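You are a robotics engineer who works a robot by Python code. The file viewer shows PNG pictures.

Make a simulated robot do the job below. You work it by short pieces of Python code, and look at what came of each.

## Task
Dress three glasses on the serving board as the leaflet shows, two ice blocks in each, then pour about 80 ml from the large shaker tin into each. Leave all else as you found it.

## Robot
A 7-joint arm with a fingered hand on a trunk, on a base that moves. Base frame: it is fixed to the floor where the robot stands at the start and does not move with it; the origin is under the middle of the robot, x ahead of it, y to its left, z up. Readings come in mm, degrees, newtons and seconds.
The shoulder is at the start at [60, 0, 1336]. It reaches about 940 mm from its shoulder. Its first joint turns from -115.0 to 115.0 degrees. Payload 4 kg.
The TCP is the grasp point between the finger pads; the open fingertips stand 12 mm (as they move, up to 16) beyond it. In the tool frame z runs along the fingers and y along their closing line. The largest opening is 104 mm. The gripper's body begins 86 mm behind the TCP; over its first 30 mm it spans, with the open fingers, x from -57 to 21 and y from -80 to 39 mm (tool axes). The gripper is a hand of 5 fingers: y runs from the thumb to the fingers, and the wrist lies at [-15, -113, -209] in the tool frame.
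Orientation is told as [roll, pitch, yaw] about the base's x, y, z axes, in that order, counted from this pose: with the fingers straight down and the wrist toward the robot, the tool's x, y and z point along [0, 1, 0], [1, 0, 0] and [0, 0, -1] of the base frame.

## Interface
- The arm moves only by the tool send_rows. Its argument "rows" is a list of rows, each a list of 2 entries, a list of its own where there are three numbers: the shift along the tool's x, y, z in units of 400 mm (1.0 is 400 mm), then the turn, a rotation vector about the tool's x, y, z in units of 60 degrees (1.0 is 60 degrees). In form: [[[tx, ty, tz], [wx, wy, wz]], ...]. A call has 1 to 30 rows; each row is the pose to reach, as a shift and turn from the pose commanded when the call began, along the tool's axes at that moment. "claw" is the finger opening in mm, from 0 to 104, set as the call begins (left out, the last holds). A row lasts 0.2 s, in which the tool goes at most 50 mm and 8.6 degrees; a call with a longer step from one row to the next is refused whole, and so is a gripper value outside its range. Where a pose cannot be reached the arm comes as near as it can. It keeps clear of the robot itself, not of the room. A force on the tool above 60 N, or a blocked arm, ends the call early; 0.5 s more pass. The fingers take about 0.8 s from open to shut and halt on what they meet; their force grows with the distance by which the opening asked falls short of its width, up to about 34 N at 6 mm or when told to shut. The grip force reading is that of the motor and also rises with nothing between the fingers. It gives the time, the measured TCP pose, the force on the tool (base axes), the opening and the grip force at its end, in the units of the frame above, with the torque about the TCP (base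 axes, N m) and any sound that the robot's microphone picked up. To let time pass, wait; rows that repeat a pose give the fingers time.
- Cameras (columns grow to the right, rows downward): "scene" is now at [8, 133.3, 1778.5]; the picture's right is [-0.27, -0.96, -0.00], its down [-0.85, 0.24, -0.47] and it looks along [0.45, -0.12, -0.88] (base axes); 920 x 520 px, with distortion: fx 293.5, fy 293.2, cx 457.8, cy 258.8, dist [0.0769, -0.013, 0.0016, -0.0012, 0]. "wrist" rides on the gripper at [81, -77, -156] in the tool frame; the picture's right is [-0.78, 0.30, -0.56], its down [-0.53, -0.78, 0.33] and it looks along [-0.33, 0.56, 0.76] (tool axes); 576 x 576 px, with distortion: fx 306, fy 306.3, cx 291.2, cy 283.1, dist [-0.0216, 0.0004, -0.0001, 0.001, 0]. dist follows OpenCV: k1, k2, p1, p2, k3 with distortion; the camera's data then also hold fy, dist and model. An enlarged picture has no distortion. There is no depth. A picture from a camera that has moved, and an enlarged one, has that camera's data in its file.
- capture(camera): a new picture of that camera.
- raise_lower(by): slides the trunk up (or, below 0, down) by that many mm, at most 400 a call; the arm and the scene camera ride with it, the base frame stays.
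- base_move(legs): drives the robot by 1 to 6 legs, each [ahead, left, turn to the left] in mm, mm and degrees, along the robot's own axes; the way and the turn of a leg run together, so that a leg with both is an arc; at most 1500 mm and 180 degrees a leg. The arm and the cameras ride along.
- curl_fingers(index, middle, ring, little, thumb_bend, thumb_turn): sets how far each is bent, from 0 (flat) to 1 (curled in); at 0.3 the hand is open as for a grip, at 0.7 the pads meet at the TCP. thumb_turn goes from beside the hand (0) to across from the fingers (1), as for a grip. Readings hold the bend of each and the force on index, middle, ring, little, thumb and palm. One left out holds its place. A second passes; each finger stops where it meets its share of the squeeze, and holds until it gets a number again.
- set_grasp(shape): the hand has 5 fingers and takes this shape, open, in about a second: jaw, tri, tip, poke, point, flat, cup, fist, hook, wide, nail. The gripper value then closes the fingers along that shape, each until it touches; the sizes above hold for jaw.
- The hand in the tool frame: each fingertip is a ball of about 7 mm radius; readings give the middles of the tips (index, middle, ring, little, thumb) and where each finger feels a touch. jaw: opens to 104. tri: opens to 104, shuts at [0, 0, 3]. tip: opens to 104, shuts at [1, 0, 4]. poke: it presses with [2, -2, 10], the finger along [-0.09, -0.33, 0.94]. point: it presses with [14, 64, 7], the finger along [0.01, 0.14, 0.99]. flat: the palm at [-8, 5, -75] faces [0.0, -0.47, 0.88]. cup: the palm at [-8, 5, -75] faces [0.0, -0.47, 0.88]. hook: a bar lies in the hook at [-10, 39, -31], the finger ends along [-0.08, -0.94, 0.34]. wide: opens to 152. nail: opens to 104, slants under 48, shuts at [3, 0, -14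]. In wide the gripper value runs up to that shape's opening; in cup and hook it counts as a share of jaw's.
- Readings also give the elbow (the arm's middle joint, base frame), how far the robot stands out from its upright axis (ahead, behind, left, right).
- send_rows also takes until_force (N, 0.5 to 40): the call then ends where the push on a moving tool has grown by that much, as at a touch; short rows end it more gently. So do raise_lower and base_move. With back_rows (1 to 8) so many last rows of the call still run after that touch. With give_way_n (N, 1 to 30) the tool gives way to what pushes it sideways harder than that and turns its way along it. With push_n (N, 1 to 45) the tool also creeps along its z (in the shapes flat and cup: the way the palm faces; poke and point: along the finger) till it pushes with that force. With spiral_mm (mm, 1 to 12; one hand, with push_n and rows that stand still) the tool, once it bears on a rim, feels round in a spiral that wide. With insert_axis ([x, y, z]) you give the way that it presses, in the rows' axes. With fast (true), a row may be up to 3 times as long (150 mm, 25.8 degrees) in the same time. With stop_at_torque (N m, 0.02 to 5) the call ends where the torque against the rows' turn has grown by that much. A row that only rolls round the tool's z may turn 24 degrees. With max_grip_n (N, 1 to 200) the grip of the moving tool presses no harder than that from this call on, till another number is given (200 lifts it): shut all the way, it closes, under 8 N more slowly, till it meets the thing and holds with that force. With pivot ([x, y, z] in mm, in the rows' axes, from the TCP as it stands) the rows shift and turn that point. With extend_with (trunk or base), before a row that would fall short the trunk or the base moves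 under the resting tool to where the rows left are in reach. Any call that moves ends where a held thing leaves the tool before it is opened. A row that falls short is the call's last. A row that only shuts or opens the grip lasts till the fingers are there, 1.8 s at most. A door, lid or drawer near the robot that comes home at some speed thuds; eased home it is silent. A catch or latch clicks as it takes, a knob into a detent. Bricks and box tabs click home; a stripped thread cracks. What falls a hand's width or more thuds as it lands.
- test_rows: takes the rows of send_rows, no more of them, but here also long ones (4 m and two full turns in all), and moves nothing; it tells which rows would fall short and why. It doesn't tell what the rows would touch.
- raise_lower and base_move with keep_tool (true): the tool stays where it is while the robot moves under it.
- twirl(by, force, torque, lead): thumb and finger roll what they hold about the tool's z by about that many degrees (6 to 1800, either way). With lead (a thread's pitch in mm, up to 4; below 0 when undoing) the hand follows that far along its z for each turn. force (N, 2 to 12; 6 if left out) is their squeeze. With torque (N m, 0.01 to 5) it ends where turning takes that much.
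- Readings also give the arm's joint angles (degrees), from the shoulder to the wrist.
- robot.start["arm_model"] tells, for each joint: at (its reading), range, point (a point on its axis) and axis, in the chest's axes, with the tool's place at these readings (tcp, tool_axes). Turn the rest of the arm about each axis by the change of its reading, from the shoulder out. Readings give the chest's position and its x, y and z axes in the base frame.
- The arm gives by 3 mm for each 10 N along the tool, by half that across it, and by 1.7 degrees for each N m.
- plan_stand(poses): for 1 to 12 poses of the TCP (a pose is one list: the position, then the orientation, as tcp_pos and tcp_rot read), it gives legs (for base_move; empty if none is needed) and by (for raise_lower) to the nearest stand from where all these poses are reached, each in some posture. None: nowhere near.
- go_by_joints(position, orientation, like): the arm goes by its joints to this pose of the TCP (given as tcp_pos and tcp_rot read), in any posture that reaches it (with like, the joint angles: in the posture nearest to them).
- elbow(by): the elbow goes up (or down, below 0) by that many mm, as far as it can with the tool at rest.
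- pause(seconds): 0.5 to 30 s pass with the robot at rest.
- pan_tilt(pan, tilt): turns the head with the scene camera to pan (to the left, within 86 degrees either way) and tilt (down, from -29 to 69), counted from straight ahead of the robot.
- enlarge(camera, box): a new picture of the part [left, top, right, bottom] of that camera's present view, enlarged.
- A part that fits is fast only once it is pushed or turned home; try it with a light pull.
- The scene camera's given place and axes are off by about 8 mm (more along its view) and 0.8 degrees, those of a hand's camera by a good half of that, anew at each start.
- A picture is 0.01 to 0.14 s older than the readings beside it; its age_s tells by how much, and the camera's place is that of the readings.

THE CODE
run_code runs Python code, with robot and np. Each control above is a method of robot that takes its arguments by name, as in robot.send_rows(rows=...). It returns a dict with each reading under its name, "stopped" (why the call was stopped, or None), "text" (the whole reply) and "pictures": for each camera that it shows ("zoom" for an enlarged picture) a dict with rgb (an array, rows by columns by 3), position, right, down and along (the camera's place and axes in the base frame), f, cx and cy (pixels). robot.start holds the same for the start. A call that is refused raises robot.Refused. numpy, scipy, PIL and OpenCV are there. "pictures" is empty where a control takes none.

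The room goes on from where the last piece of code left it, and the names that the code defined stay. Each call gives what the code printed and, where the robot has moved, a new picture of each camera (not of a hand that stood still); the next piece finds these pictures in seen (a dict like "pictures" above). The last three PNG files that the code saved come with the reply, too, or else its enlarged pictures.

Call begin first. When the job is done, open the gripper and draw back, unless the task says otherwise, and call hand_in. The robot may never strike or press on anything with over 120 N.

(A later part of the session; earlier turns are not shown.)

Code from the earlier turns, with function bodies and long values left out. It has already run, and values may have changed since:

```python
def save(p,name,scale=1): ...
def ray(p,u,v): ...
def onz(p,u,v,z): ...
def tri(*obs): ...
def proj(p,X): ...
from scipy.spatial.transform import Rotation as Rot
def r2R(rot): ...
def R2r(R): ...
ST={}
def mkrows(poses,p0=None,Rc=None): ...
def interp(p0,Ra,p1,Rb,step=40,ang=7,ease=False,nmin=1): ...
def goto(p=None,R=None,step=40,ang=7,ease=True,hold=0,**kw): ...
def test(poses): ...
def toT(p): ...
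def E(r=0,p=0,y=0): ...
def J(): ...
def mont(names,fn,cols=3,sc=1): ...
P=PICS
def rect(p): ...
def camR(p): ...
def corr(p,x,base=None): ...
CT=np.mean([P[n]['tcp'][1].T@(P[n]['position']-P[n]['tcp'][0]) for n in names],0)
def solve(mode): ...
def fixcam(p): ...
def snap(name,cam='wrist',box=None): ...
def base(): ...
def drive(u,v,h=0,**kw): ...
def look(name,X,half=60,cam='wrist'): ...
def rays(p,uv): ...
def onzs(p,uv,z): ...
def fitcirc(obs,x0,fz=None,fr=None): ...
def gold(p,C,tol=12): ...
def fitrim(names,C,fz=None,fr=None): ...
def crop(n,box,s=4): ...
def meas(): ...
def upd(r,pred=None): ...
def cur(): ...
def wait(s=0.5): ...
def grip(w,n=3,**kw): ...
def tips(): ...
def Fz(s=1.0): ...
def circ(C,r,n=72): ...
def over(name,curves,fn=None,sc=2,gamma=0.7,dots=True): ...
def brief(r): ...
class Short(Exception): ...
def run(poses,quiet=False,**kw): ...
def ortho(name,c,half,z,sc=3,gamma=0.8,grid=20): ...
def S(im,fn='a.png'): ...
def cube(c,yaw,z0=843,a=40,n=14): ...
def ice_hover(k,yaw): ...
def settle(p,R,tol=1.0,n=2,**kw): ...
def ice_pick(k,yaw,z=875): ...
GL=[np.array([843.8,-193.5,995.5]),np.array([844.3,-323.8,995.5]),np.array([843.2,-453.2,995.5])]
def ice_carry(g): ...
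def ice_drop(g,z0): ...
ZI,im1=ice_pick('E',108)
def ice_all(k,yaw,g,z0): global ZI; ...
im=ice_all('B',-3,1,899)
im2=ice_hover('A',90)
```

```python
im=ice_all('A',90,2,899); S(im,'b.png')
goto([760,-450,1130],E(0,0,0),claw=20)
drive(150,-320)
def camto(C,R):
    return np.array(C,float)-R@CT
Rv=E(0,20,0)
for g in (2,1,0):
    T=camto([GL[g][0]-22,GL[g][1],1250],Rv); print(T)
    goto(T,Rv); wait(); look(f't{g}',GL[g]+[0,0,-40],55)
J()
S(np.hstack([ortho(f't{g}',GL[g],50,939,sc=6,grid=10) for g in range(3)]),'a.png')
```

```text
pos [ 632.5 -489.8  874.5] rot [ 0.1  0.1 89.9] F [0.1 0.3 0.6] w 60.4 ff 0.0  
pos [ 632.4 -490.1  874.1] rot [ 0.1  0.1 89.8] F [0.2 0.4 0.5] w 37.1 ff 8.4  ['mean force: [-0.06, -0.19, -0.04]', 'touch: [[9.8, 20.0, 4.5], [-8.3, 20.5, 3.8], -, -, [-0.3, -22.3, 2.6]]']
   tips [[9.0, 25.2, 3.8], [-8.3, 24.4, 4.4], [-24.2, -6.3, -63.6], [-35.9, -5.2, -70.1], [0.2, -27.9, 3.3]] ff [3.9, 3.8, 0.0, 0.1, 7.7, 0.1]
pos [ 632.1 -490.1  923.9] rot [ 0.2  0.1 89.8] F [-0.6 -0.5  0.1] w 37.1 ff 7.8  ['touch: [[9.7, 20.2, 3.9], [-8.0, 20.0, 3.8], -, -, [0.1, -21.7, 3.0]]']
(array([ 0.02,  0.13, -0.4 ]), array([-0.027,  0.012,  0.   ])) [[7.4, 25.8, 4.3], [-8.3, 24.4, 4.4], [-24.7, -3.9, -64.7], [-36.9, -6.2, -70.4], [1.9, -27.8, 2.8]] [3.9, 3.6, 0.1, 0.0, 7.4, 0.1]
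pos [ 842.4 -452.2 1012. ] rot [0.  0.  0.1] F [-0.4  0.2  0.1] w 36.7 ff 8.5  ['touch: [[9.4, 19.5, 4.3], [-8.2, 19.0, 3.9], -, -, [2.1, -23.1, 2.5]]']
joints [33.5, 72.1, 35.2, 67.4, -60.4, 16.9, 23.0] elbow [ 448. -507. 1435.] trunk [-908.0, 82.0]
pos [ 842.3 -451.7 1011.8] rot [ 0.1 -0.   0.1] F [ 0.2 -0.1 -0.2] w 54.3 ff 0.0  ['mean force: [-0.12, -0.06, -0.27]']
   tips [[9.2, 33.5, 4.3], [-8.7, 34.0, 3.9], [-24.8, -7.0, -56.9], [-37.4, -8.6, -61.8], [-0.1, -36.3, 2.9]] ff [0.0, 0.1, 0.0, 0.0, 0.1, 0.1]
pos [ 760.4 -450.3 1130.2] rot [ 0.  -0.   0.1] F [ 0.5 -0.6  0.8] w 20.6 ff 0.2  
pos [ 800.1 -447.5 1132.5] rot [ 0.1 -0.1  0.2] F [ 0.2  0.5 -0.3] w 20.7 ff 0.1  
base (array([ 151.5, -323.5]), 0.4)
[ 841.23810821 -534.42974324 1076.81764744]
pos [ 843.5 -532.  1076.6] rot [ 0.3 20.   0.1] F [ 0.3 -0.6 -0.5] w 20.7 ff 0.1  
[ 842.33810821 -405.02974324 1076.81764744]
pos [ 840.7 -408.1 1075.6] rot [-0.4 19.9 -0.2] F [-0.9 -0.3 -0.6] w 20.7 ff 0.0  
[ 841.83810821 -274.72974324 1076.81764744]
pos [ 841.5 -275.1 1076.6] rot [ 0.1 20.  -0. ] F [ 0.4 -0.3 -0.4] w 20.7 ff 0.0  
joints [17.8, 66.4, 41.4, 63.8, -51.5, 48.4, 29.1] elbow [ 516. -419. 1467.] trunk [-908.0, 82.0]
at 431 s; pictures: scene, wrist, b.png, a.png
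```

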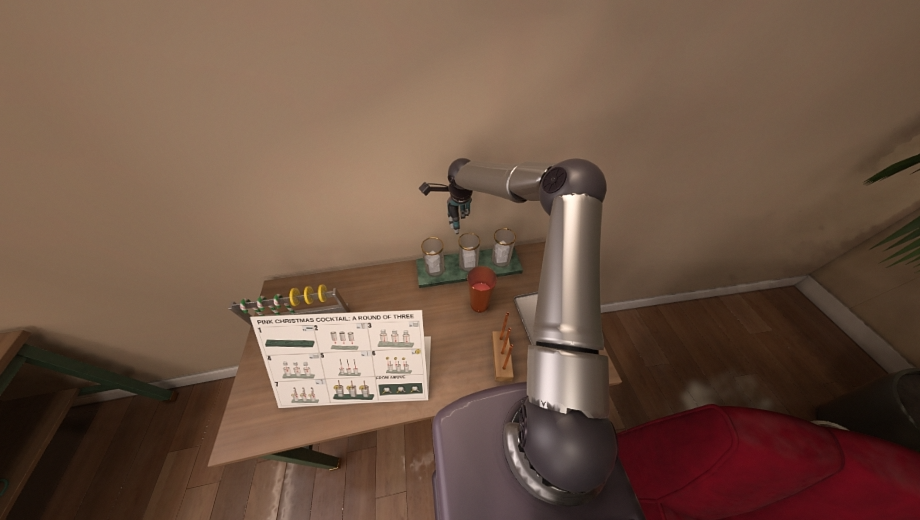

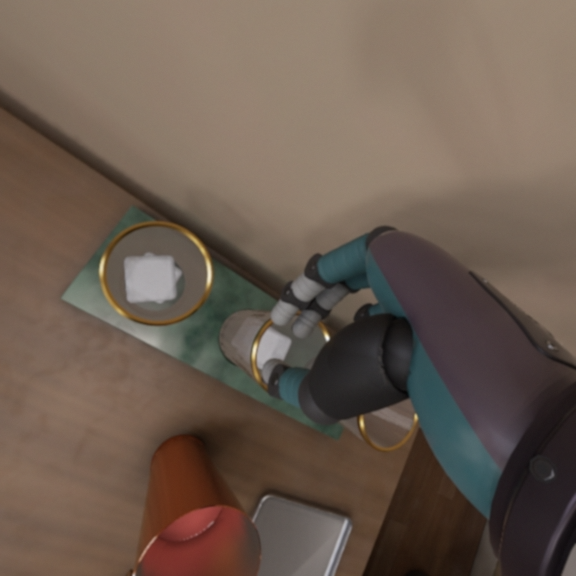

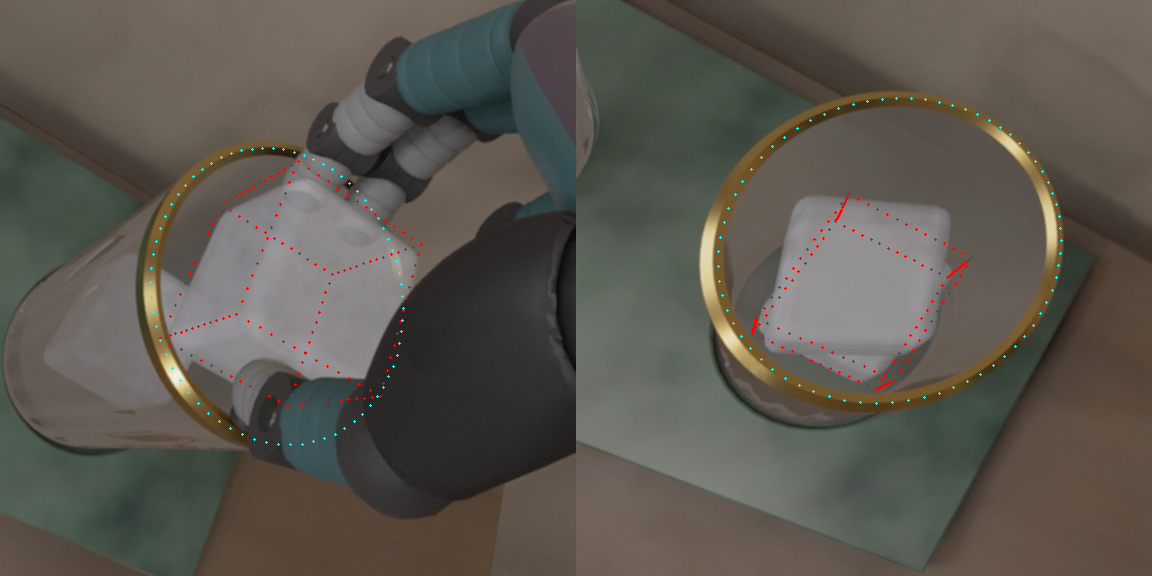

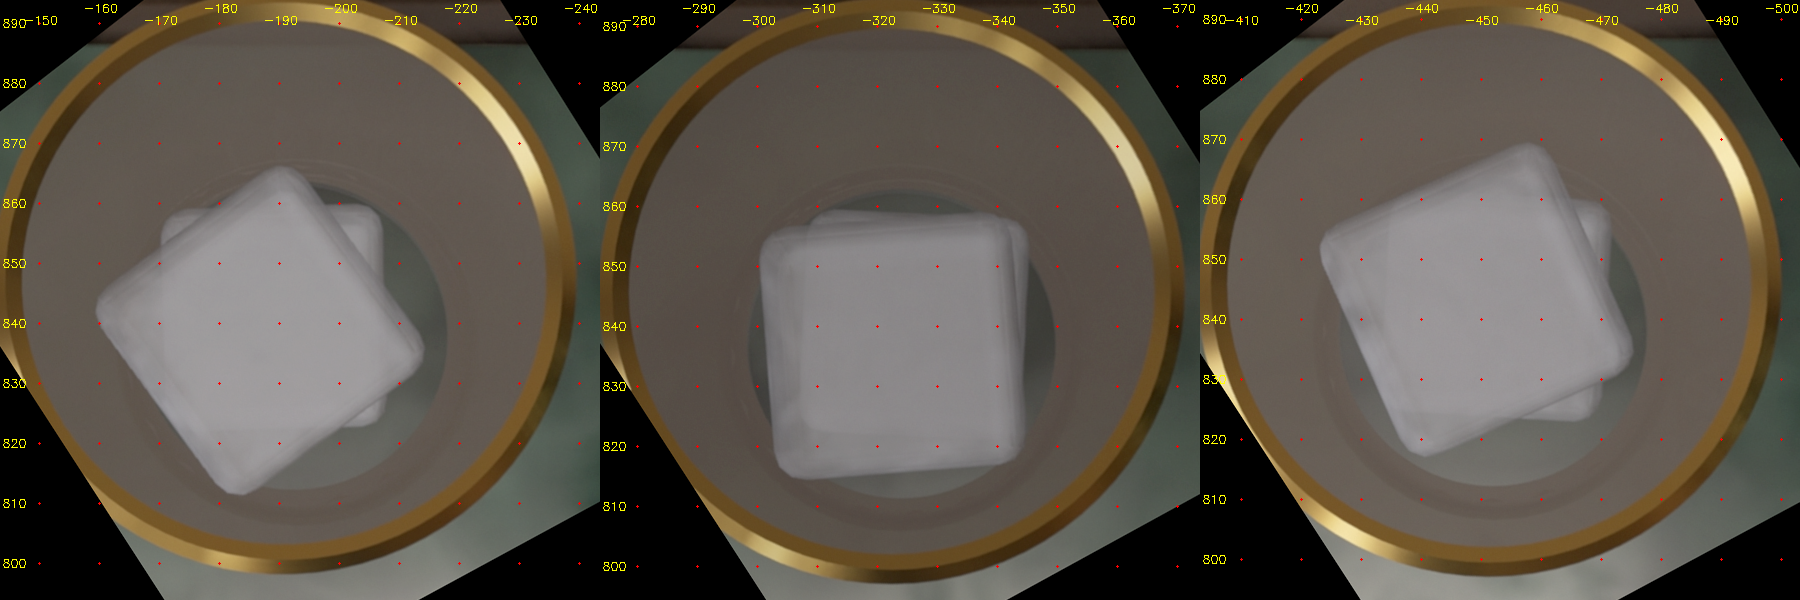

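```python
for g in range(3):
    print(g,fitrim([f't{g}'],[*GL[g][:2],996,37.7],fz=996))
goto([700,-380,1170],E(0,0,20)); drive(100,-320)
goto([480,-440,1150],E(0,0,60)); J(); wait(); look('sa',[475,-358,1030],80)
goto([560,-370,1130],E(0,0,80)); J(); wait(); look('sb',[475,-358,1030],80)
mont(['sa','sb'],'a.png',2,1.5)
```

```text
0 (array([ 843.1, -191.1,  996. ,   37.8]), 1.04, 1)
1 (array([ 842. , -322.6,  996. ,   37.6]), 0.98, 1)
2 (array([ 842.4, -451.1,  996. ,   37.6]), 1.03, 1)
pos [ 700.6 -380.4 1170.1] rot [ 0.  0. 20.] F [-0.7  0.7  0.1] w 20.7 ff 0.0  
pos [ 651.8 -379.2 1170.4] rot [ 0.1  0.2 20. ] F [-0.4 -0.1  0.2] w 20.7 ff 0.1  
base (array([  99. , -319.6]), -0.4)
pos [ 479.6 -439.5 1149.7] rot [ 0.1 -0.1 59.9] F [ 0.5 -0.1 -0.5] w 20.7 ff 0.0  
joints [98.8, 72.9, 85.8, 118.5, -46.2, 53.3, -55.4] elbow [ 107. -648. 1428.] trunk [-907.0, 83.0]
pos [ 558.1 -370.2 1132.4] rot [ 0.2  0.  79.7] F [0.2 0.2 0.6] w 20.7 ff 0.0  
joints [74.7, 78.5, 83.3, 104.9, -47.7, 59.9, -62.6] elbow [ 250. -649. 1398.] trunk [-907.0, 83.0]
at 441 s; pictures: scene, wrist, a.png
```

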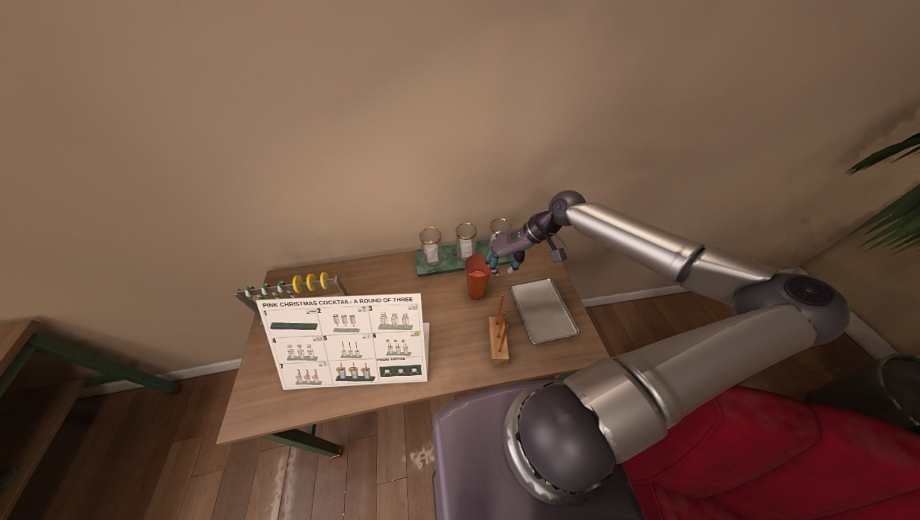

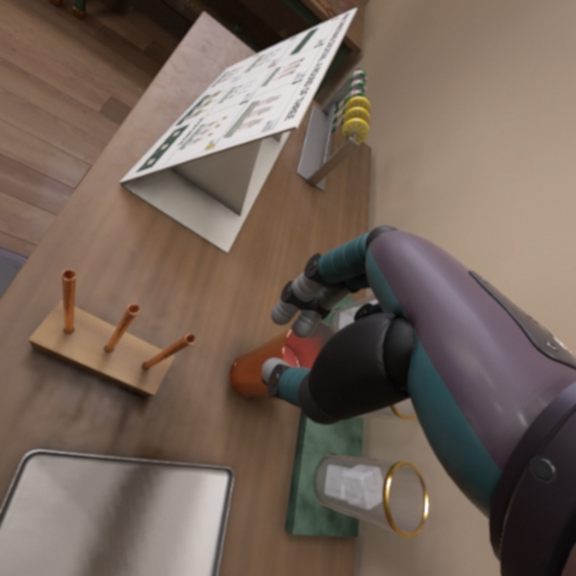

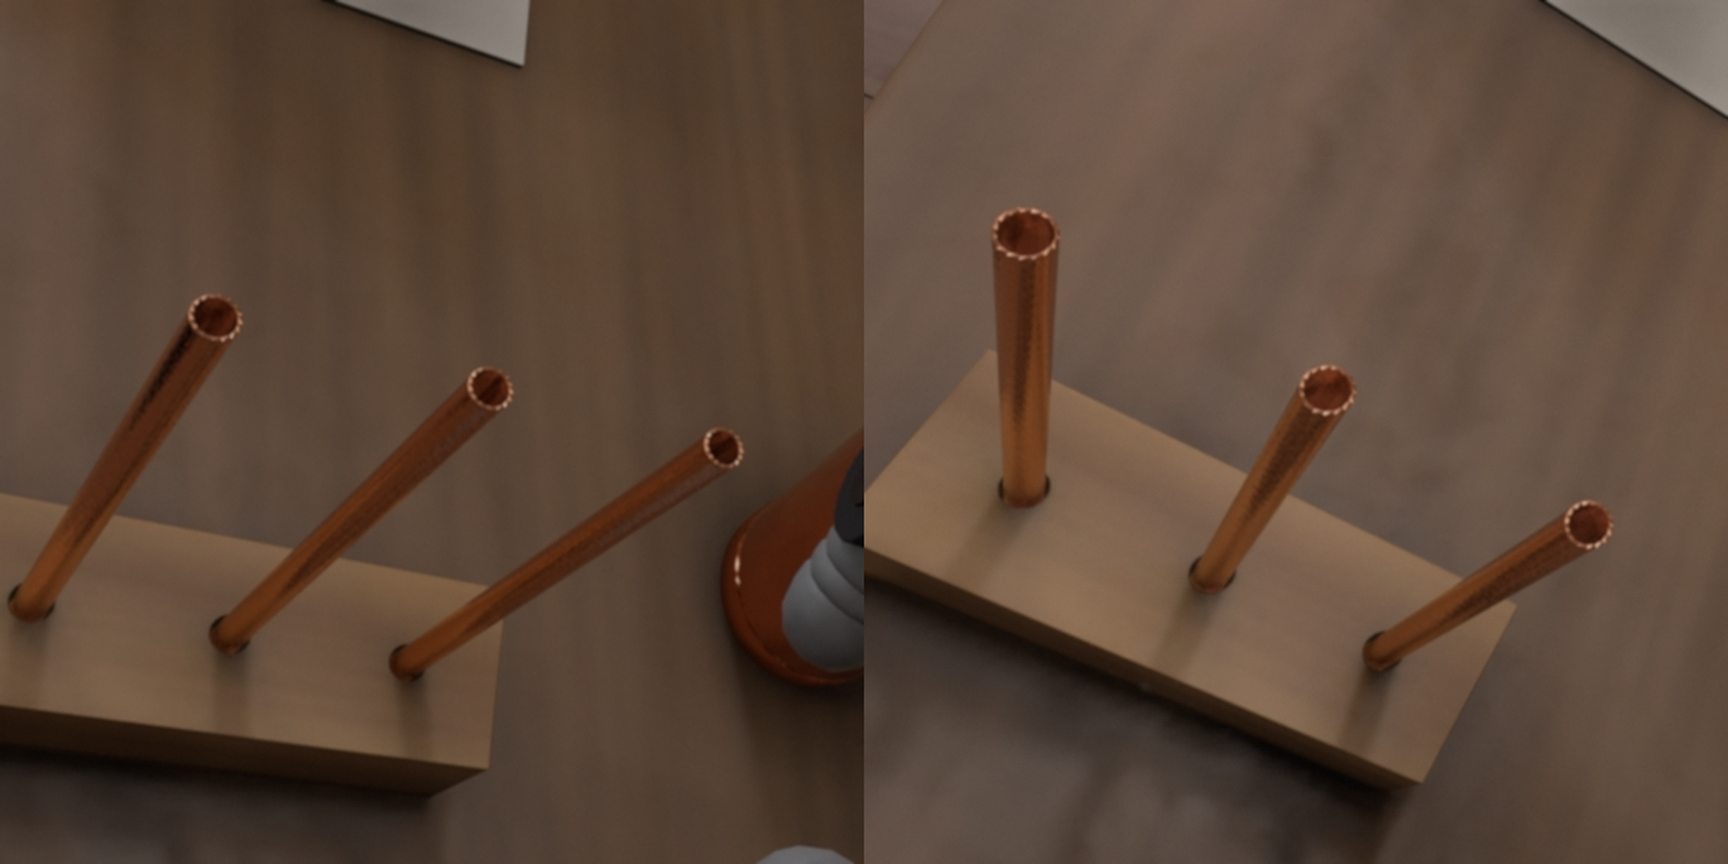

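```python
sa,sb=P['sa'],P['sb']
STR=[]
for (a,b,c,d) in [((723,448),(1588,525),(406,663),(1383,652)),((490,389),(1327,390),(229,634),(1211,574)),((215,318),(1025,233),(31,602),(1024,490))]:
    t=tri((sa,a[0]/1.5,a[1]/1.5),(sb,(b[0]-864)/1.5,b[1]/1.5)); bo=tri((sa,c[0]/1.5,c[1]/1.5),(sb,(d[0]-864)/1.5,d[1]/1.5)); print(t,bo); STR.append(t[0])
print(fitcirc([(sb,np.array([(1299-864,390),(1356-864,390),(1327-864,365),(1327-864,416)])/1.5)],[475,-358,1054,4],fz=1054.5))
print(fitcirc([(sb,np.array([(1188-864,574),(1235-864,574),(1211-864,593)])/1.5)],[475,-358,886,4],fz=886))
Rs=E(0,0,80)
T=np.array([519,-366,1075.]); goto(T+[0,0,30],Rs,claw=30,quiet=True); goto(T,Rs); settle(T,Rs); J(); wait(); print(ST['fingertips'])
look('sh',[519,-366,1060],50); S(over('sh',[circ([519,-366,1054.5],4,24),tips()[[0,1,4]]],sc=1))
```

```text
(array([ 519.1, -366. , 1055.8]), [0.3, 0.3]) (array([ 518.7, -366.2,  885.4]), [0.2, 0.2])
(array([ 474.9, -359.1, 1056.2]), [0.4, 0.4]) (array([ 474.4, -359.4,  886.6]), [0.2, 0.2])
(array([ 430.8, -352. , 1056.5]), [0.5, 0.5]) (array([ 430.5, -352.4,  886.4]), [0.1, 0.1])
(array([ 474.9, -358.2, 1054.5,    4. ]), 0.05)
(array([ 474.3, -358.7,  886. ,    5. ]), 0.0)
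pos [ 519.2 -365.6 1074.5] rot [-0.2 -0.  80.1] F [ 0.3 -0.1 -0.8] w 30.2 ff 0.0  
joints [78.7, 82.1, 76.6, 112.0, -53.7, 53.0, -64.0] elbow [ 225. -658. 1377.] trunk [-907.0, 83.0]
[[9.3, 21.5, 3.7], [-9.2, 21.8, 4.1], [-24.8, -7.0, -56.9], [-35.7, -9.1, -62.4], [-0.6, -22.3, 2.9]]
at 443 s; pictures: scene, wrist, a.png
```

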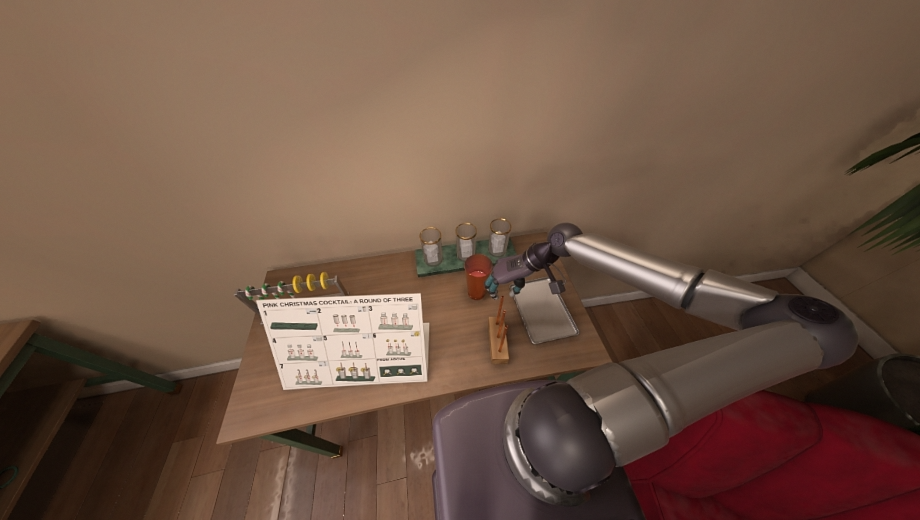

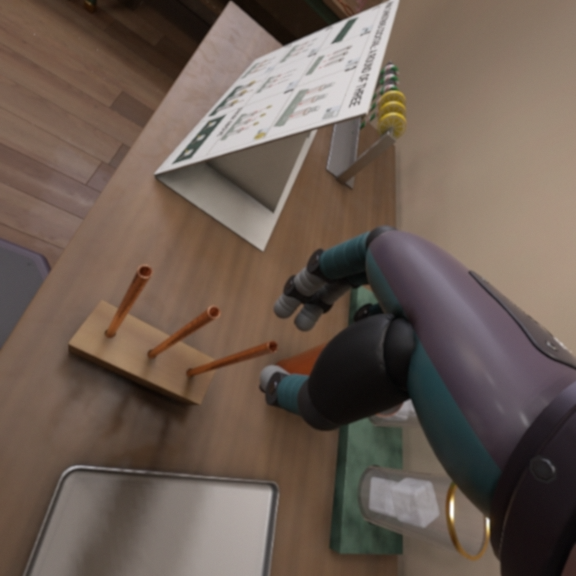

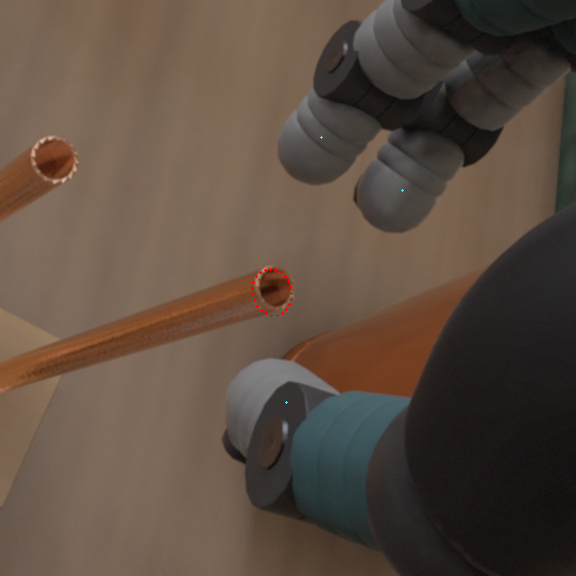

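```python
r=goto([519,-366,1040],Rs,step=12,until_force=2,hold=1); assert not r['stopped']
r=grip(0,n=6,max_grip_n=6)
look('sh',[519,-366,1030],50); S(over('sh',[circ([519,-366,1056],4,24),tips()[[0,1,4]]],sc=1))
```

```text
pos [ 519.8 -366.5 1039.8] rot [ 0.  0. 80.] F [0.4 0.2 0. ] w 30.2 ff 0.1  
pos [ 520.  -366.2 1039.4] rot [ 0.1 -0.  80.1] F [ 0.9 -0.1  0.8] w 0.1 ff 4.1  ['mean force: [0.1, -0.16, 0.24]', 'touch: [[4.3, 6.0, -12.2], [-3.3, 5.9, 4.1], -, -, [1.7, -0.5, 2.6]]']
   tips [[8.1, -0.4, 2.9], [-7.8, 8.1, 4.2], [-25.6, -5.5, -64.1], [-35.7, -5.8, -69.2], [0.7, -6.4, 2.7]] ff [0.6, 2.5, 0.0, 0.1, 2.7, 0.0]
at 448 s; pictures: scene, wrist, a.png
```

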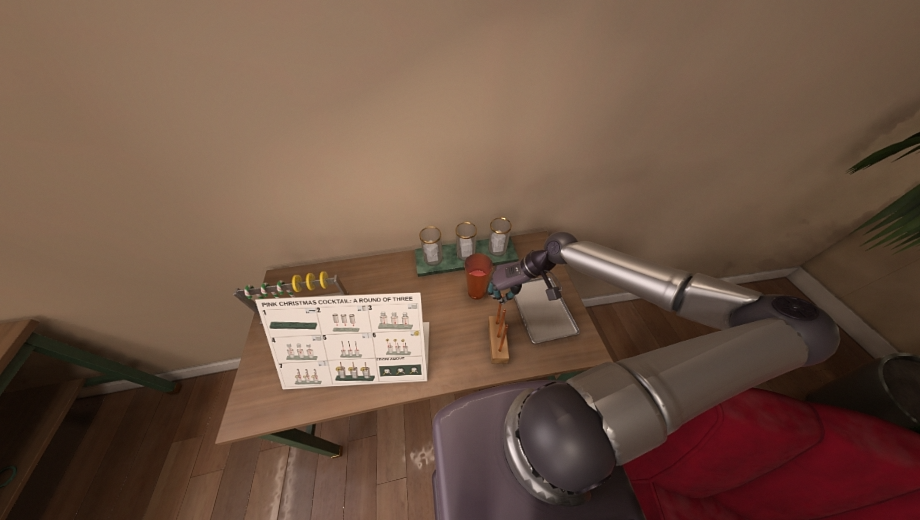

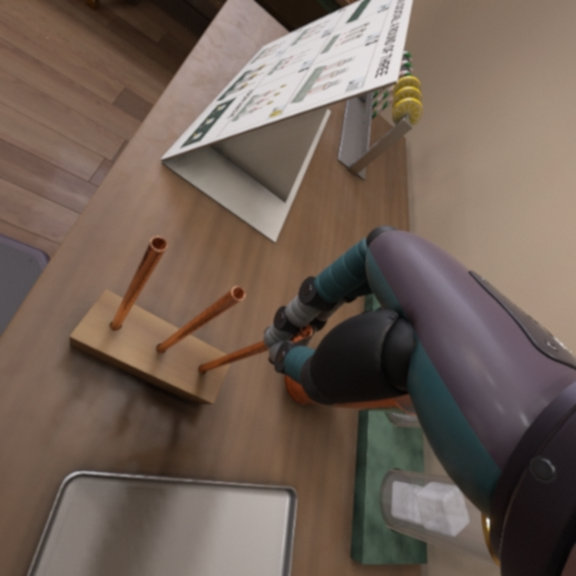

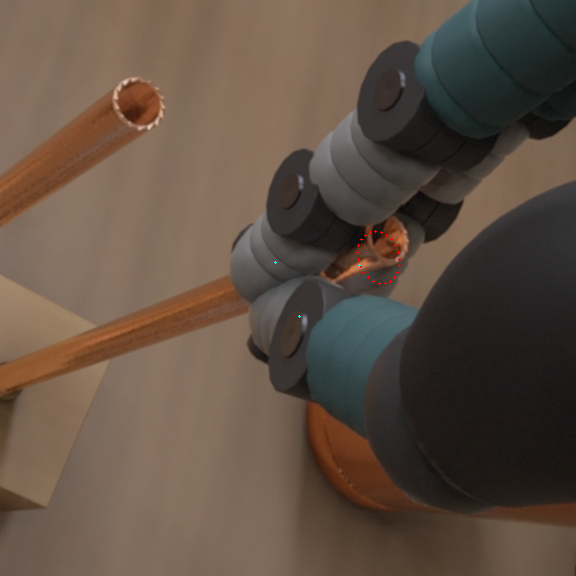

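```python
grip(30,n=4)
goto([519,-366,1085],Rs,quiet=True)
r=upd(robot.set_grasp(shape='tip')); print(r['fingertips'])
grip(8,n=6); look('sh0',cur()[0],50)
grip(26,n=4)
look('sh',[519,-366,1060],50); S(np.hstack([over('sh0',[tips()[[0,1,4]]],sc=1),over('sh',[circ([519,-366,1056],4,24),tips()[[0,1,4]]],sc=1)]))
```

```text
pos [ 520.1 -366.1 1039.2] rot [ 0.1 -0.1 80.1] F [ 0.2 -1.   0.2] w 30.5 ff 0.0  ['mean force: [-0.11, 0.05, -0.06]']
   tips [[8.8, 21.9, 3.8], [-7.7, 21.8, 4.3], [-24.6, -7.0, -55.9], [-36.0, -7.3, -60.9], [-0.2, -22.5, 3.5]] ff [0.0, 0.1, 0.0, 0.0, 0.1, 0.0]
[[0.9, 58.2, 1.7], [-8.9, -2.1, -44.3], [-24.6, -7.0, -55.9], [-36.0, -7.3, -60.9], [-0.3, -59.2, 2.4]]
pos [ 518.3 -365.7 1085.3] rot [ 0.1 -0.1 80.1] F [ 0.4  0.7 -0.5] w 6.5 ff 0.1  ['mean force: [-0.09, -0.1, 0.11]']
   tips [[0.6, 10.8, 5.4], [-9.6, -4.2, -47.4], [-24.8, -6.3, -55.0], [-36.0, -7.3, -60.9], [-0.2, -11.5, 3.3]] ff [0.1, 0.1, 0.0, 0.1, 0.1, 0.0]
pos [ 518.2 -365.6 1085.3] rot [ 0.1 -0.1 80.1] F [-1.4  0.6  0.5] w 26.6 ff 0.0  ['mean force: [-0.17, -0.07, 0.1]']
   tips [[-0.7, 20.1, 4.3], [-9.6, -4.2, -47.4], [-24.8, -6.3, -55.0], [-36.0, -7.3, -60.9], [-0.2, -21.2, 2.5]] ff [0.1, 0.0, 0.0, 0.0, 0.0, 0.0]
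at 456 s; pictures: scene, wrist, a.png
```

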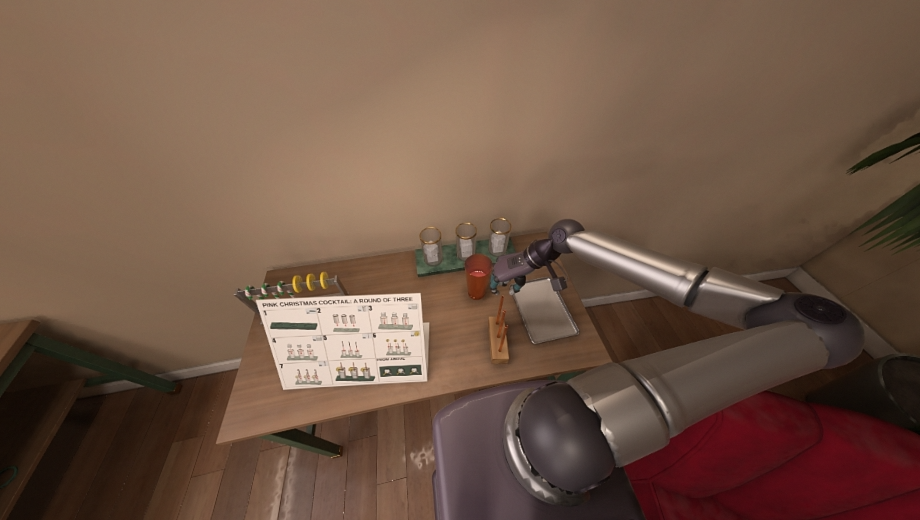

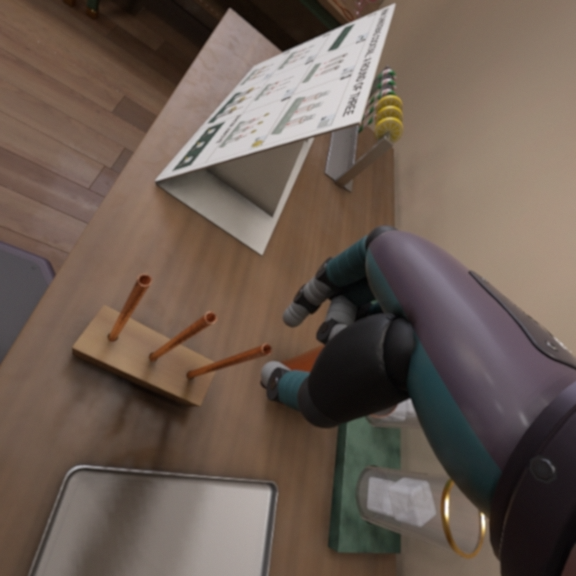

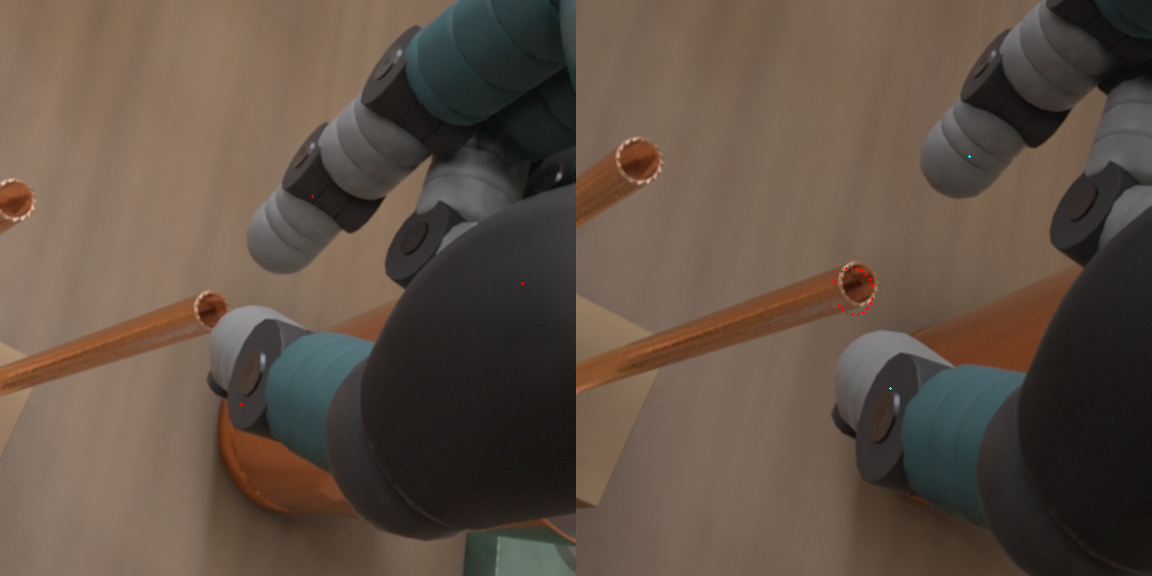

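```python
def straw_top(guess):
    p=look('st',guess,30); return p
T=np.array([519,-365.4,1062.]); goto(T,Rs,quiet=True); settle(T,Rs,tol=0.7)
T[2]=1041; r=goto(T,Rs,step=12,until_force=2,hold=1); assert not r['stopped']; settle(T,Rs,tol=0.7)
r=grip(0,n=6,max_grip_n=8)
look('sh',[519,-366,1030],50); S(over('sh',[circ([519,-366,1056],4,24),tips()[[0,4]]],sc=1))
```

```text
pos [ 518.4 -365.3 1041.1] rot [ 0.1  0.1 80. ] F [0.8 0.2 0.7] w 26.5 ff 0.1  
pos [ 517.8 -365.2 1041.2] rot [ 0.3  0.2 79.9] F [-0.2  0.7  0. ] w 0.0 ff 5.0 STOP stopped in row 6: the held thing left the tool; the commanded pose is now the measured one ['mean force: [-0.03, -0.07, 0.02]']
   tips [[1.5, 7.3, 3.6], [-9.5, -3.9, -46.8], [-24.8, -6.3, -55.0], [-35.7, -9.1, -61.7], [-0.2, -6.6, 2.1]] ff [0.0, 0.0, 0.0, 0.1, 0.1, 0.0]
at 462 s; pictures: scene, wrist, a.png
```

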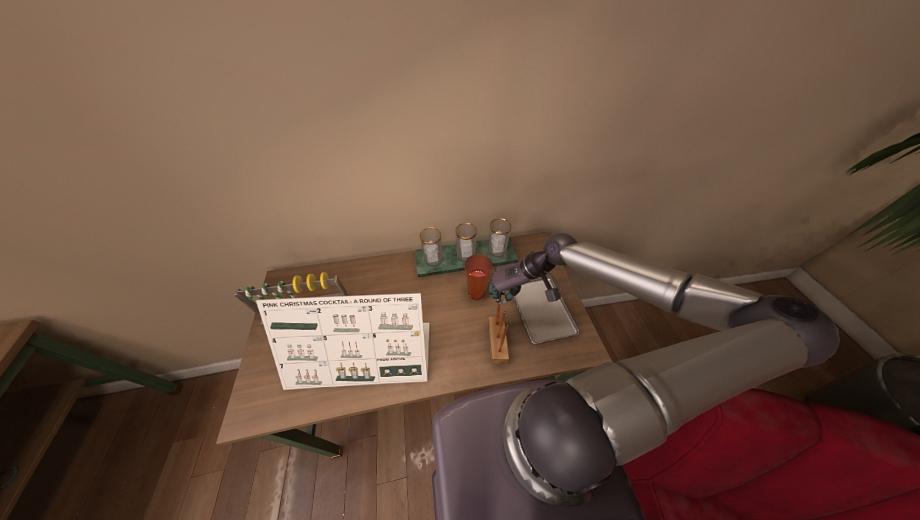

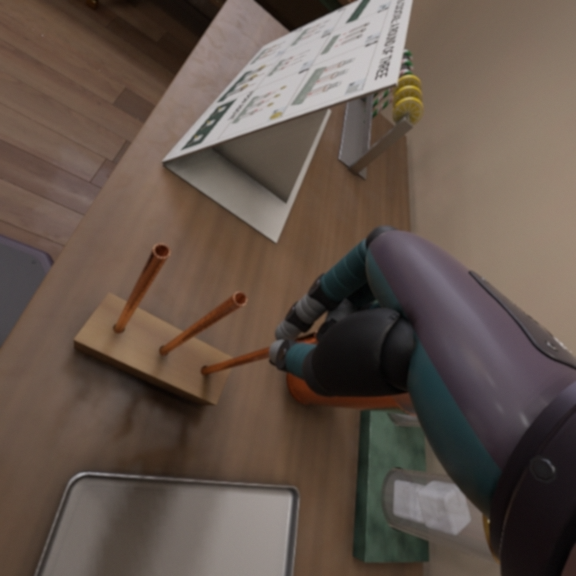

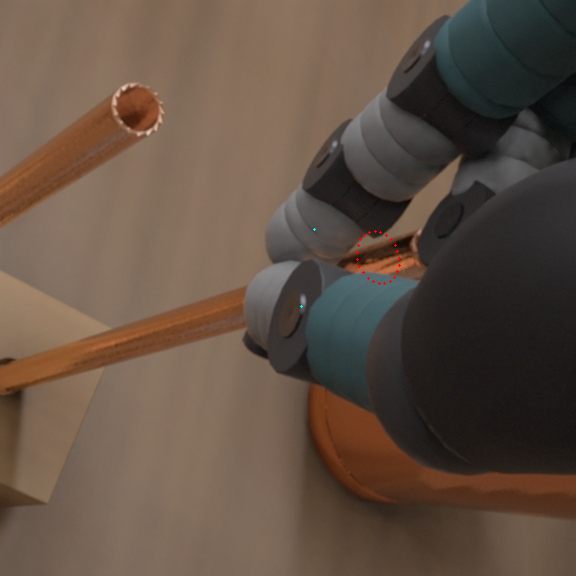

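```python
grip(30,n=4)
goto([519,-366,1085],Rs,quiet=True)
r=upd(robot.set_grasp(shape='tri')); grip(2,n=6); grip(30,n=4)
look('sh',[519,-366,1056],40); S(over('sh',[circ([519,-366,1056],4,24),tips()[[0,1,4]]],sc=1))
```

```text
pos [ 517.8 -365.2 1041.2] rot [ 0.3  0.2 79.9] F [-0.4  1.1 -0.2] w 30.2 ff 0.1  ['mean force: [0.08, -0.05, -0.08]']
   tips [[0.4, 21.7, 4.6], [-9.2, -3.2, -46.7], [-24.8, -6.3, -55.0], [-36.2, -8.1, -62.6], [0.2, -22.7, 2.9]] ff [0.0, 0.1, 0.0, 0.0, 0.0, 0.1]
pos [ 518.8 -366.8 1083.9] rot [ 0.1  0.2 79.9] F [0.7 0.1 0. ] w 1.3 ff 0.1  ['mean force: [0.04, 0.03, 0.05]']
   tips [[7.8, 17.3, 3.9], [-9.5, 4.4, 5.0], [-24.8, -6.3, -55.0], [-36.2, -8.1, -62.6], [0.5, -5.0, 4.2]] ff [0.0, 0.0, 0.0, 0.0, 0.2, 0.0]
pos [ 518.9 -366.9 1083.6] rot [-0.   0.2 79.8] F [ 0.2 -0.7  0.9] w 29.2 ff 0.1  ['mean force: [0.11, -0.12, 0.4]']
   tips [[8.2, 22.0, 3.7], [-8.8, 21.6, 3.7], [-24.8, -6.3, -55.0], [-36.2, -8.1, -62.6], [-0.1, -22.7, 3.1]] ff [0.1, 0.0, 0.0, 0.0, 0.1, 0.1]
at 474 s; pictures: scene, wrist, a.png
```

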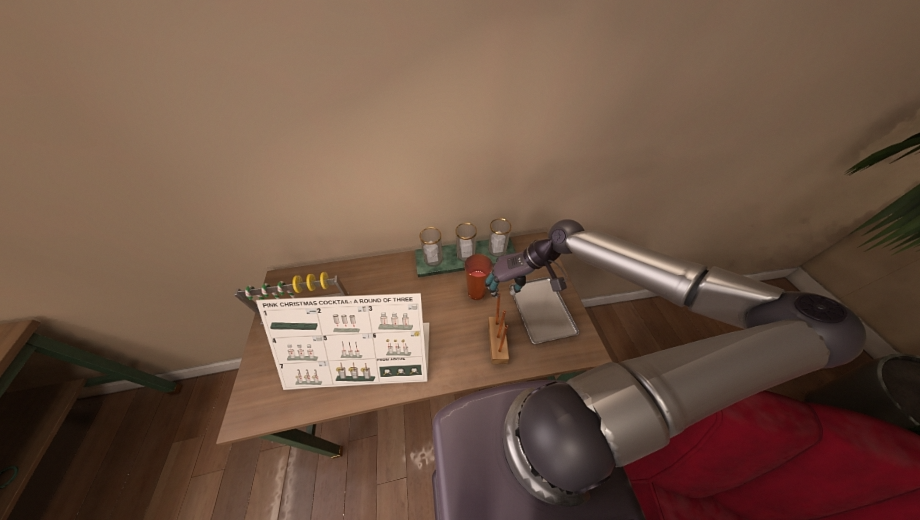

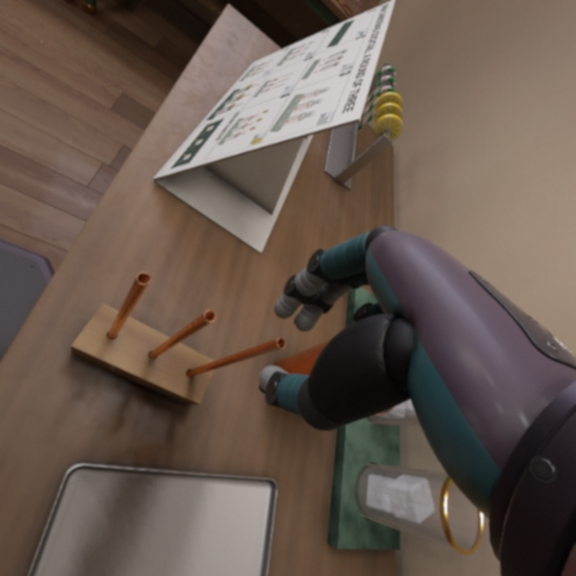

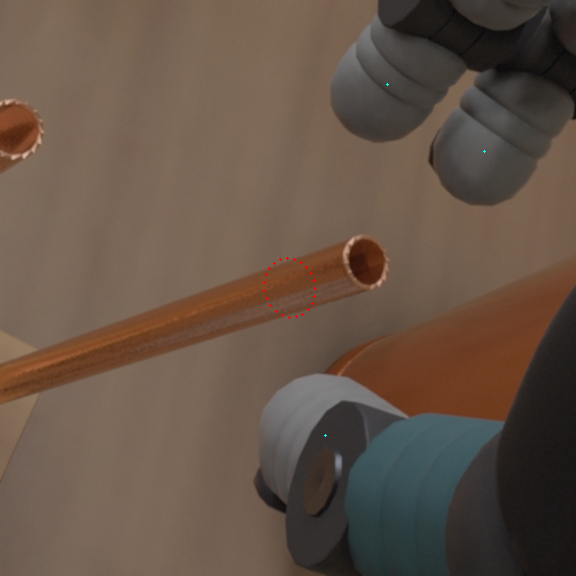

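```python
top=onz(P['sh'],366,263,1055.7); print(top)
hole=np.array([518.8,-366.1,866.])
d=(top-hole)/np.linalg.norm(top-hole); ax=np.cross([0,0,1],d); Rt=Rot.from_rotvec(ax/np.linalg.norm(ax)*np.arcsin(np.linalg.norm(ax))).as_matrix(); print(np.degrees(np.arcsin(np.linalg.norm(ax))))
Rg=Rt@Rs; Tg=top-d*14-Rg[:,1]*1.5
goto(Tg+d*25,Rg,quiet=True); settle(Tg+d*25,Rg,tol=.7)
r=goto(Tg,Rg,step=12,until_force=2,hold=1); assert not r['stopped']; settle(Tg,Rg,tol=.7)
grip(12,n=4); r=grip(1.5,n=6,max_grip_n=8)
look('sh',Tg,50); S(over('sh',[circ(top,4,24),tips()[[0,1,4]]],sc=1))
```

```text
[ 530.26944538 -358.81089467 1055.7       ]
4.097538597179894
pos [ 529.7 -361.2 1042.1] rot [ 3.   2.7 80.2] F [ 0.  -0.1  0.2] w 29.2 ff 0.0  
pos [ 529.  -360.4 1042.3] rot [ 3.1  2.6 80. ] F [0.8 1.3 0.1] w 11.7 ff 0.1  ['mean force: [0.03, -0.09, -0.02]']
   tips [[8.2, 12.7, 3.8], [-9.6, 14.2, 3.6], [-25.5, -6.6, -56.1], [-36.8, -7.5, -61.9], [0.5, -13.9, 3.4]] ff [0.0, 0.0, 0.0, 0.0, 0.0, 0.0]
pos [ 528.9 -360.4 1042.3] rot [ 3.1  2.6 80. ] F [-0.1 -0.6  0.8] w 1.4 ff 7.9  ['mean force: [-0.07, -0.17, -0.07]', 'touch: [[4.8, 3.2, 3.1], [-3.8, 5.5, 3.9], -, -, [-0.2, -0.1, 2.1]]']
   tips [[8.7, 4.1, 2.7], [-8.3, 7.0, 3.0], [-25.2, -5.8, -64.4], [-35.5, -6.8, -69.5], [0.4, -6.4, 2.5]] ff [3.5, 5.5, 0.0, 0.0, 5.6, 0.1]
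at 481 s; pictures: scene, wrist, a.png
```

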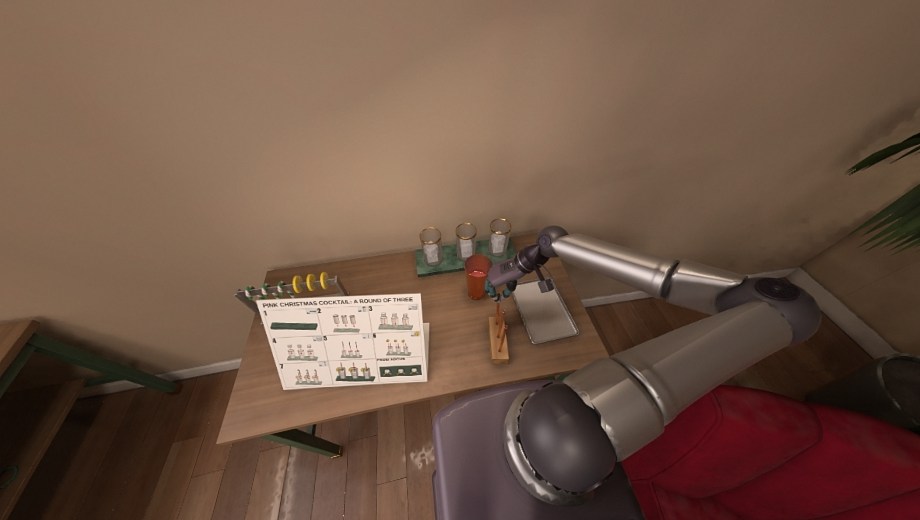

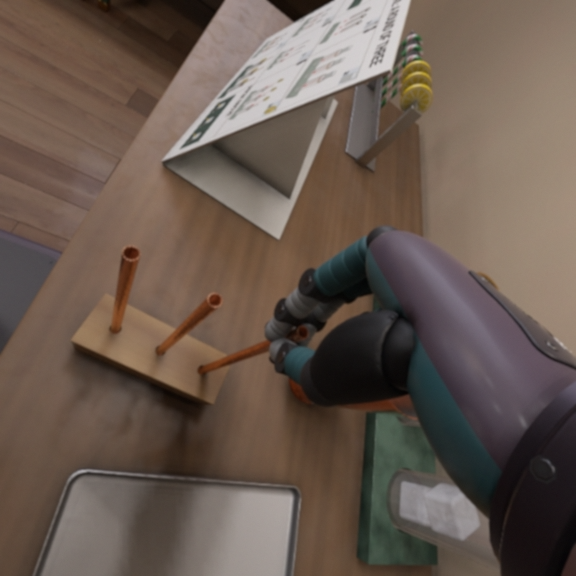

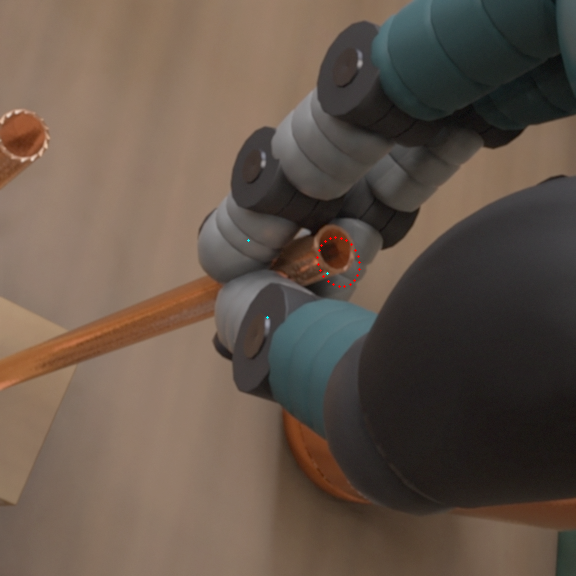

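```python
T=np.array([518.8,-366.1,1042.5])-Rs[:,1]*3.3
goto(T,Rs,step=5,ang=2)
r=goto(T+[0,0,70],Rs,step=10,until_force=3); assert not r['stopped']
goto(T+[0,0,190],Rs,step=25); wait(); print(ST['finger forces'],ST['fingertips'])
p,R=cur(); look('sw',p+[0,0,-110],110); look('ss',p+[0,0,-100],130,'scene')
mont(['sw','ss'],'a.png',2)
```

```text
pos [ 517.3 -369.  1043.1] rot [-0.  0. 80.] F [-0.3 -0.1  0.5] w 1.4 ff 8.5  ['touch: [[3.9, 3.4, 3.3], [-4.6, 4.2, 3.6], -, -, [0.0, 0.2, 2.1]]']
pos [ 519.1 -369.6 1112.4] rot [ 0.   0.  79.9] F [ 0.1  0.  -0.3] w 0.4 ff 5.7  ['touch: [[4.4, 3.7, 3.7], [-5.0, 4.7, 3.1], -, -, [0.3, 0.6, 1.8]]']
pos [ 517.8 -369.1 1232.6] rot [-0.   0.  79.9] F [-0.4 -1.2 -0.3] w 0.2 ff 5.6  ['touch: [[3.5, 6.4, 0.7], [-4.0, 6.6, 0.9], -, -, [-1.4, 1.2, 1.6]]']
[2.0, 3.3, 0.1, 0.0, 1.9, 0.0] [[8.2, 2.3, 2.5], [-8.6, 4.2, 2.7], [-24.8, -3.7, -65.2], [-37.0, -4.9, -69.2], [0.5, -4.6, 1.1]]
at 489 s; pictures: scene, wrist, a.png
```

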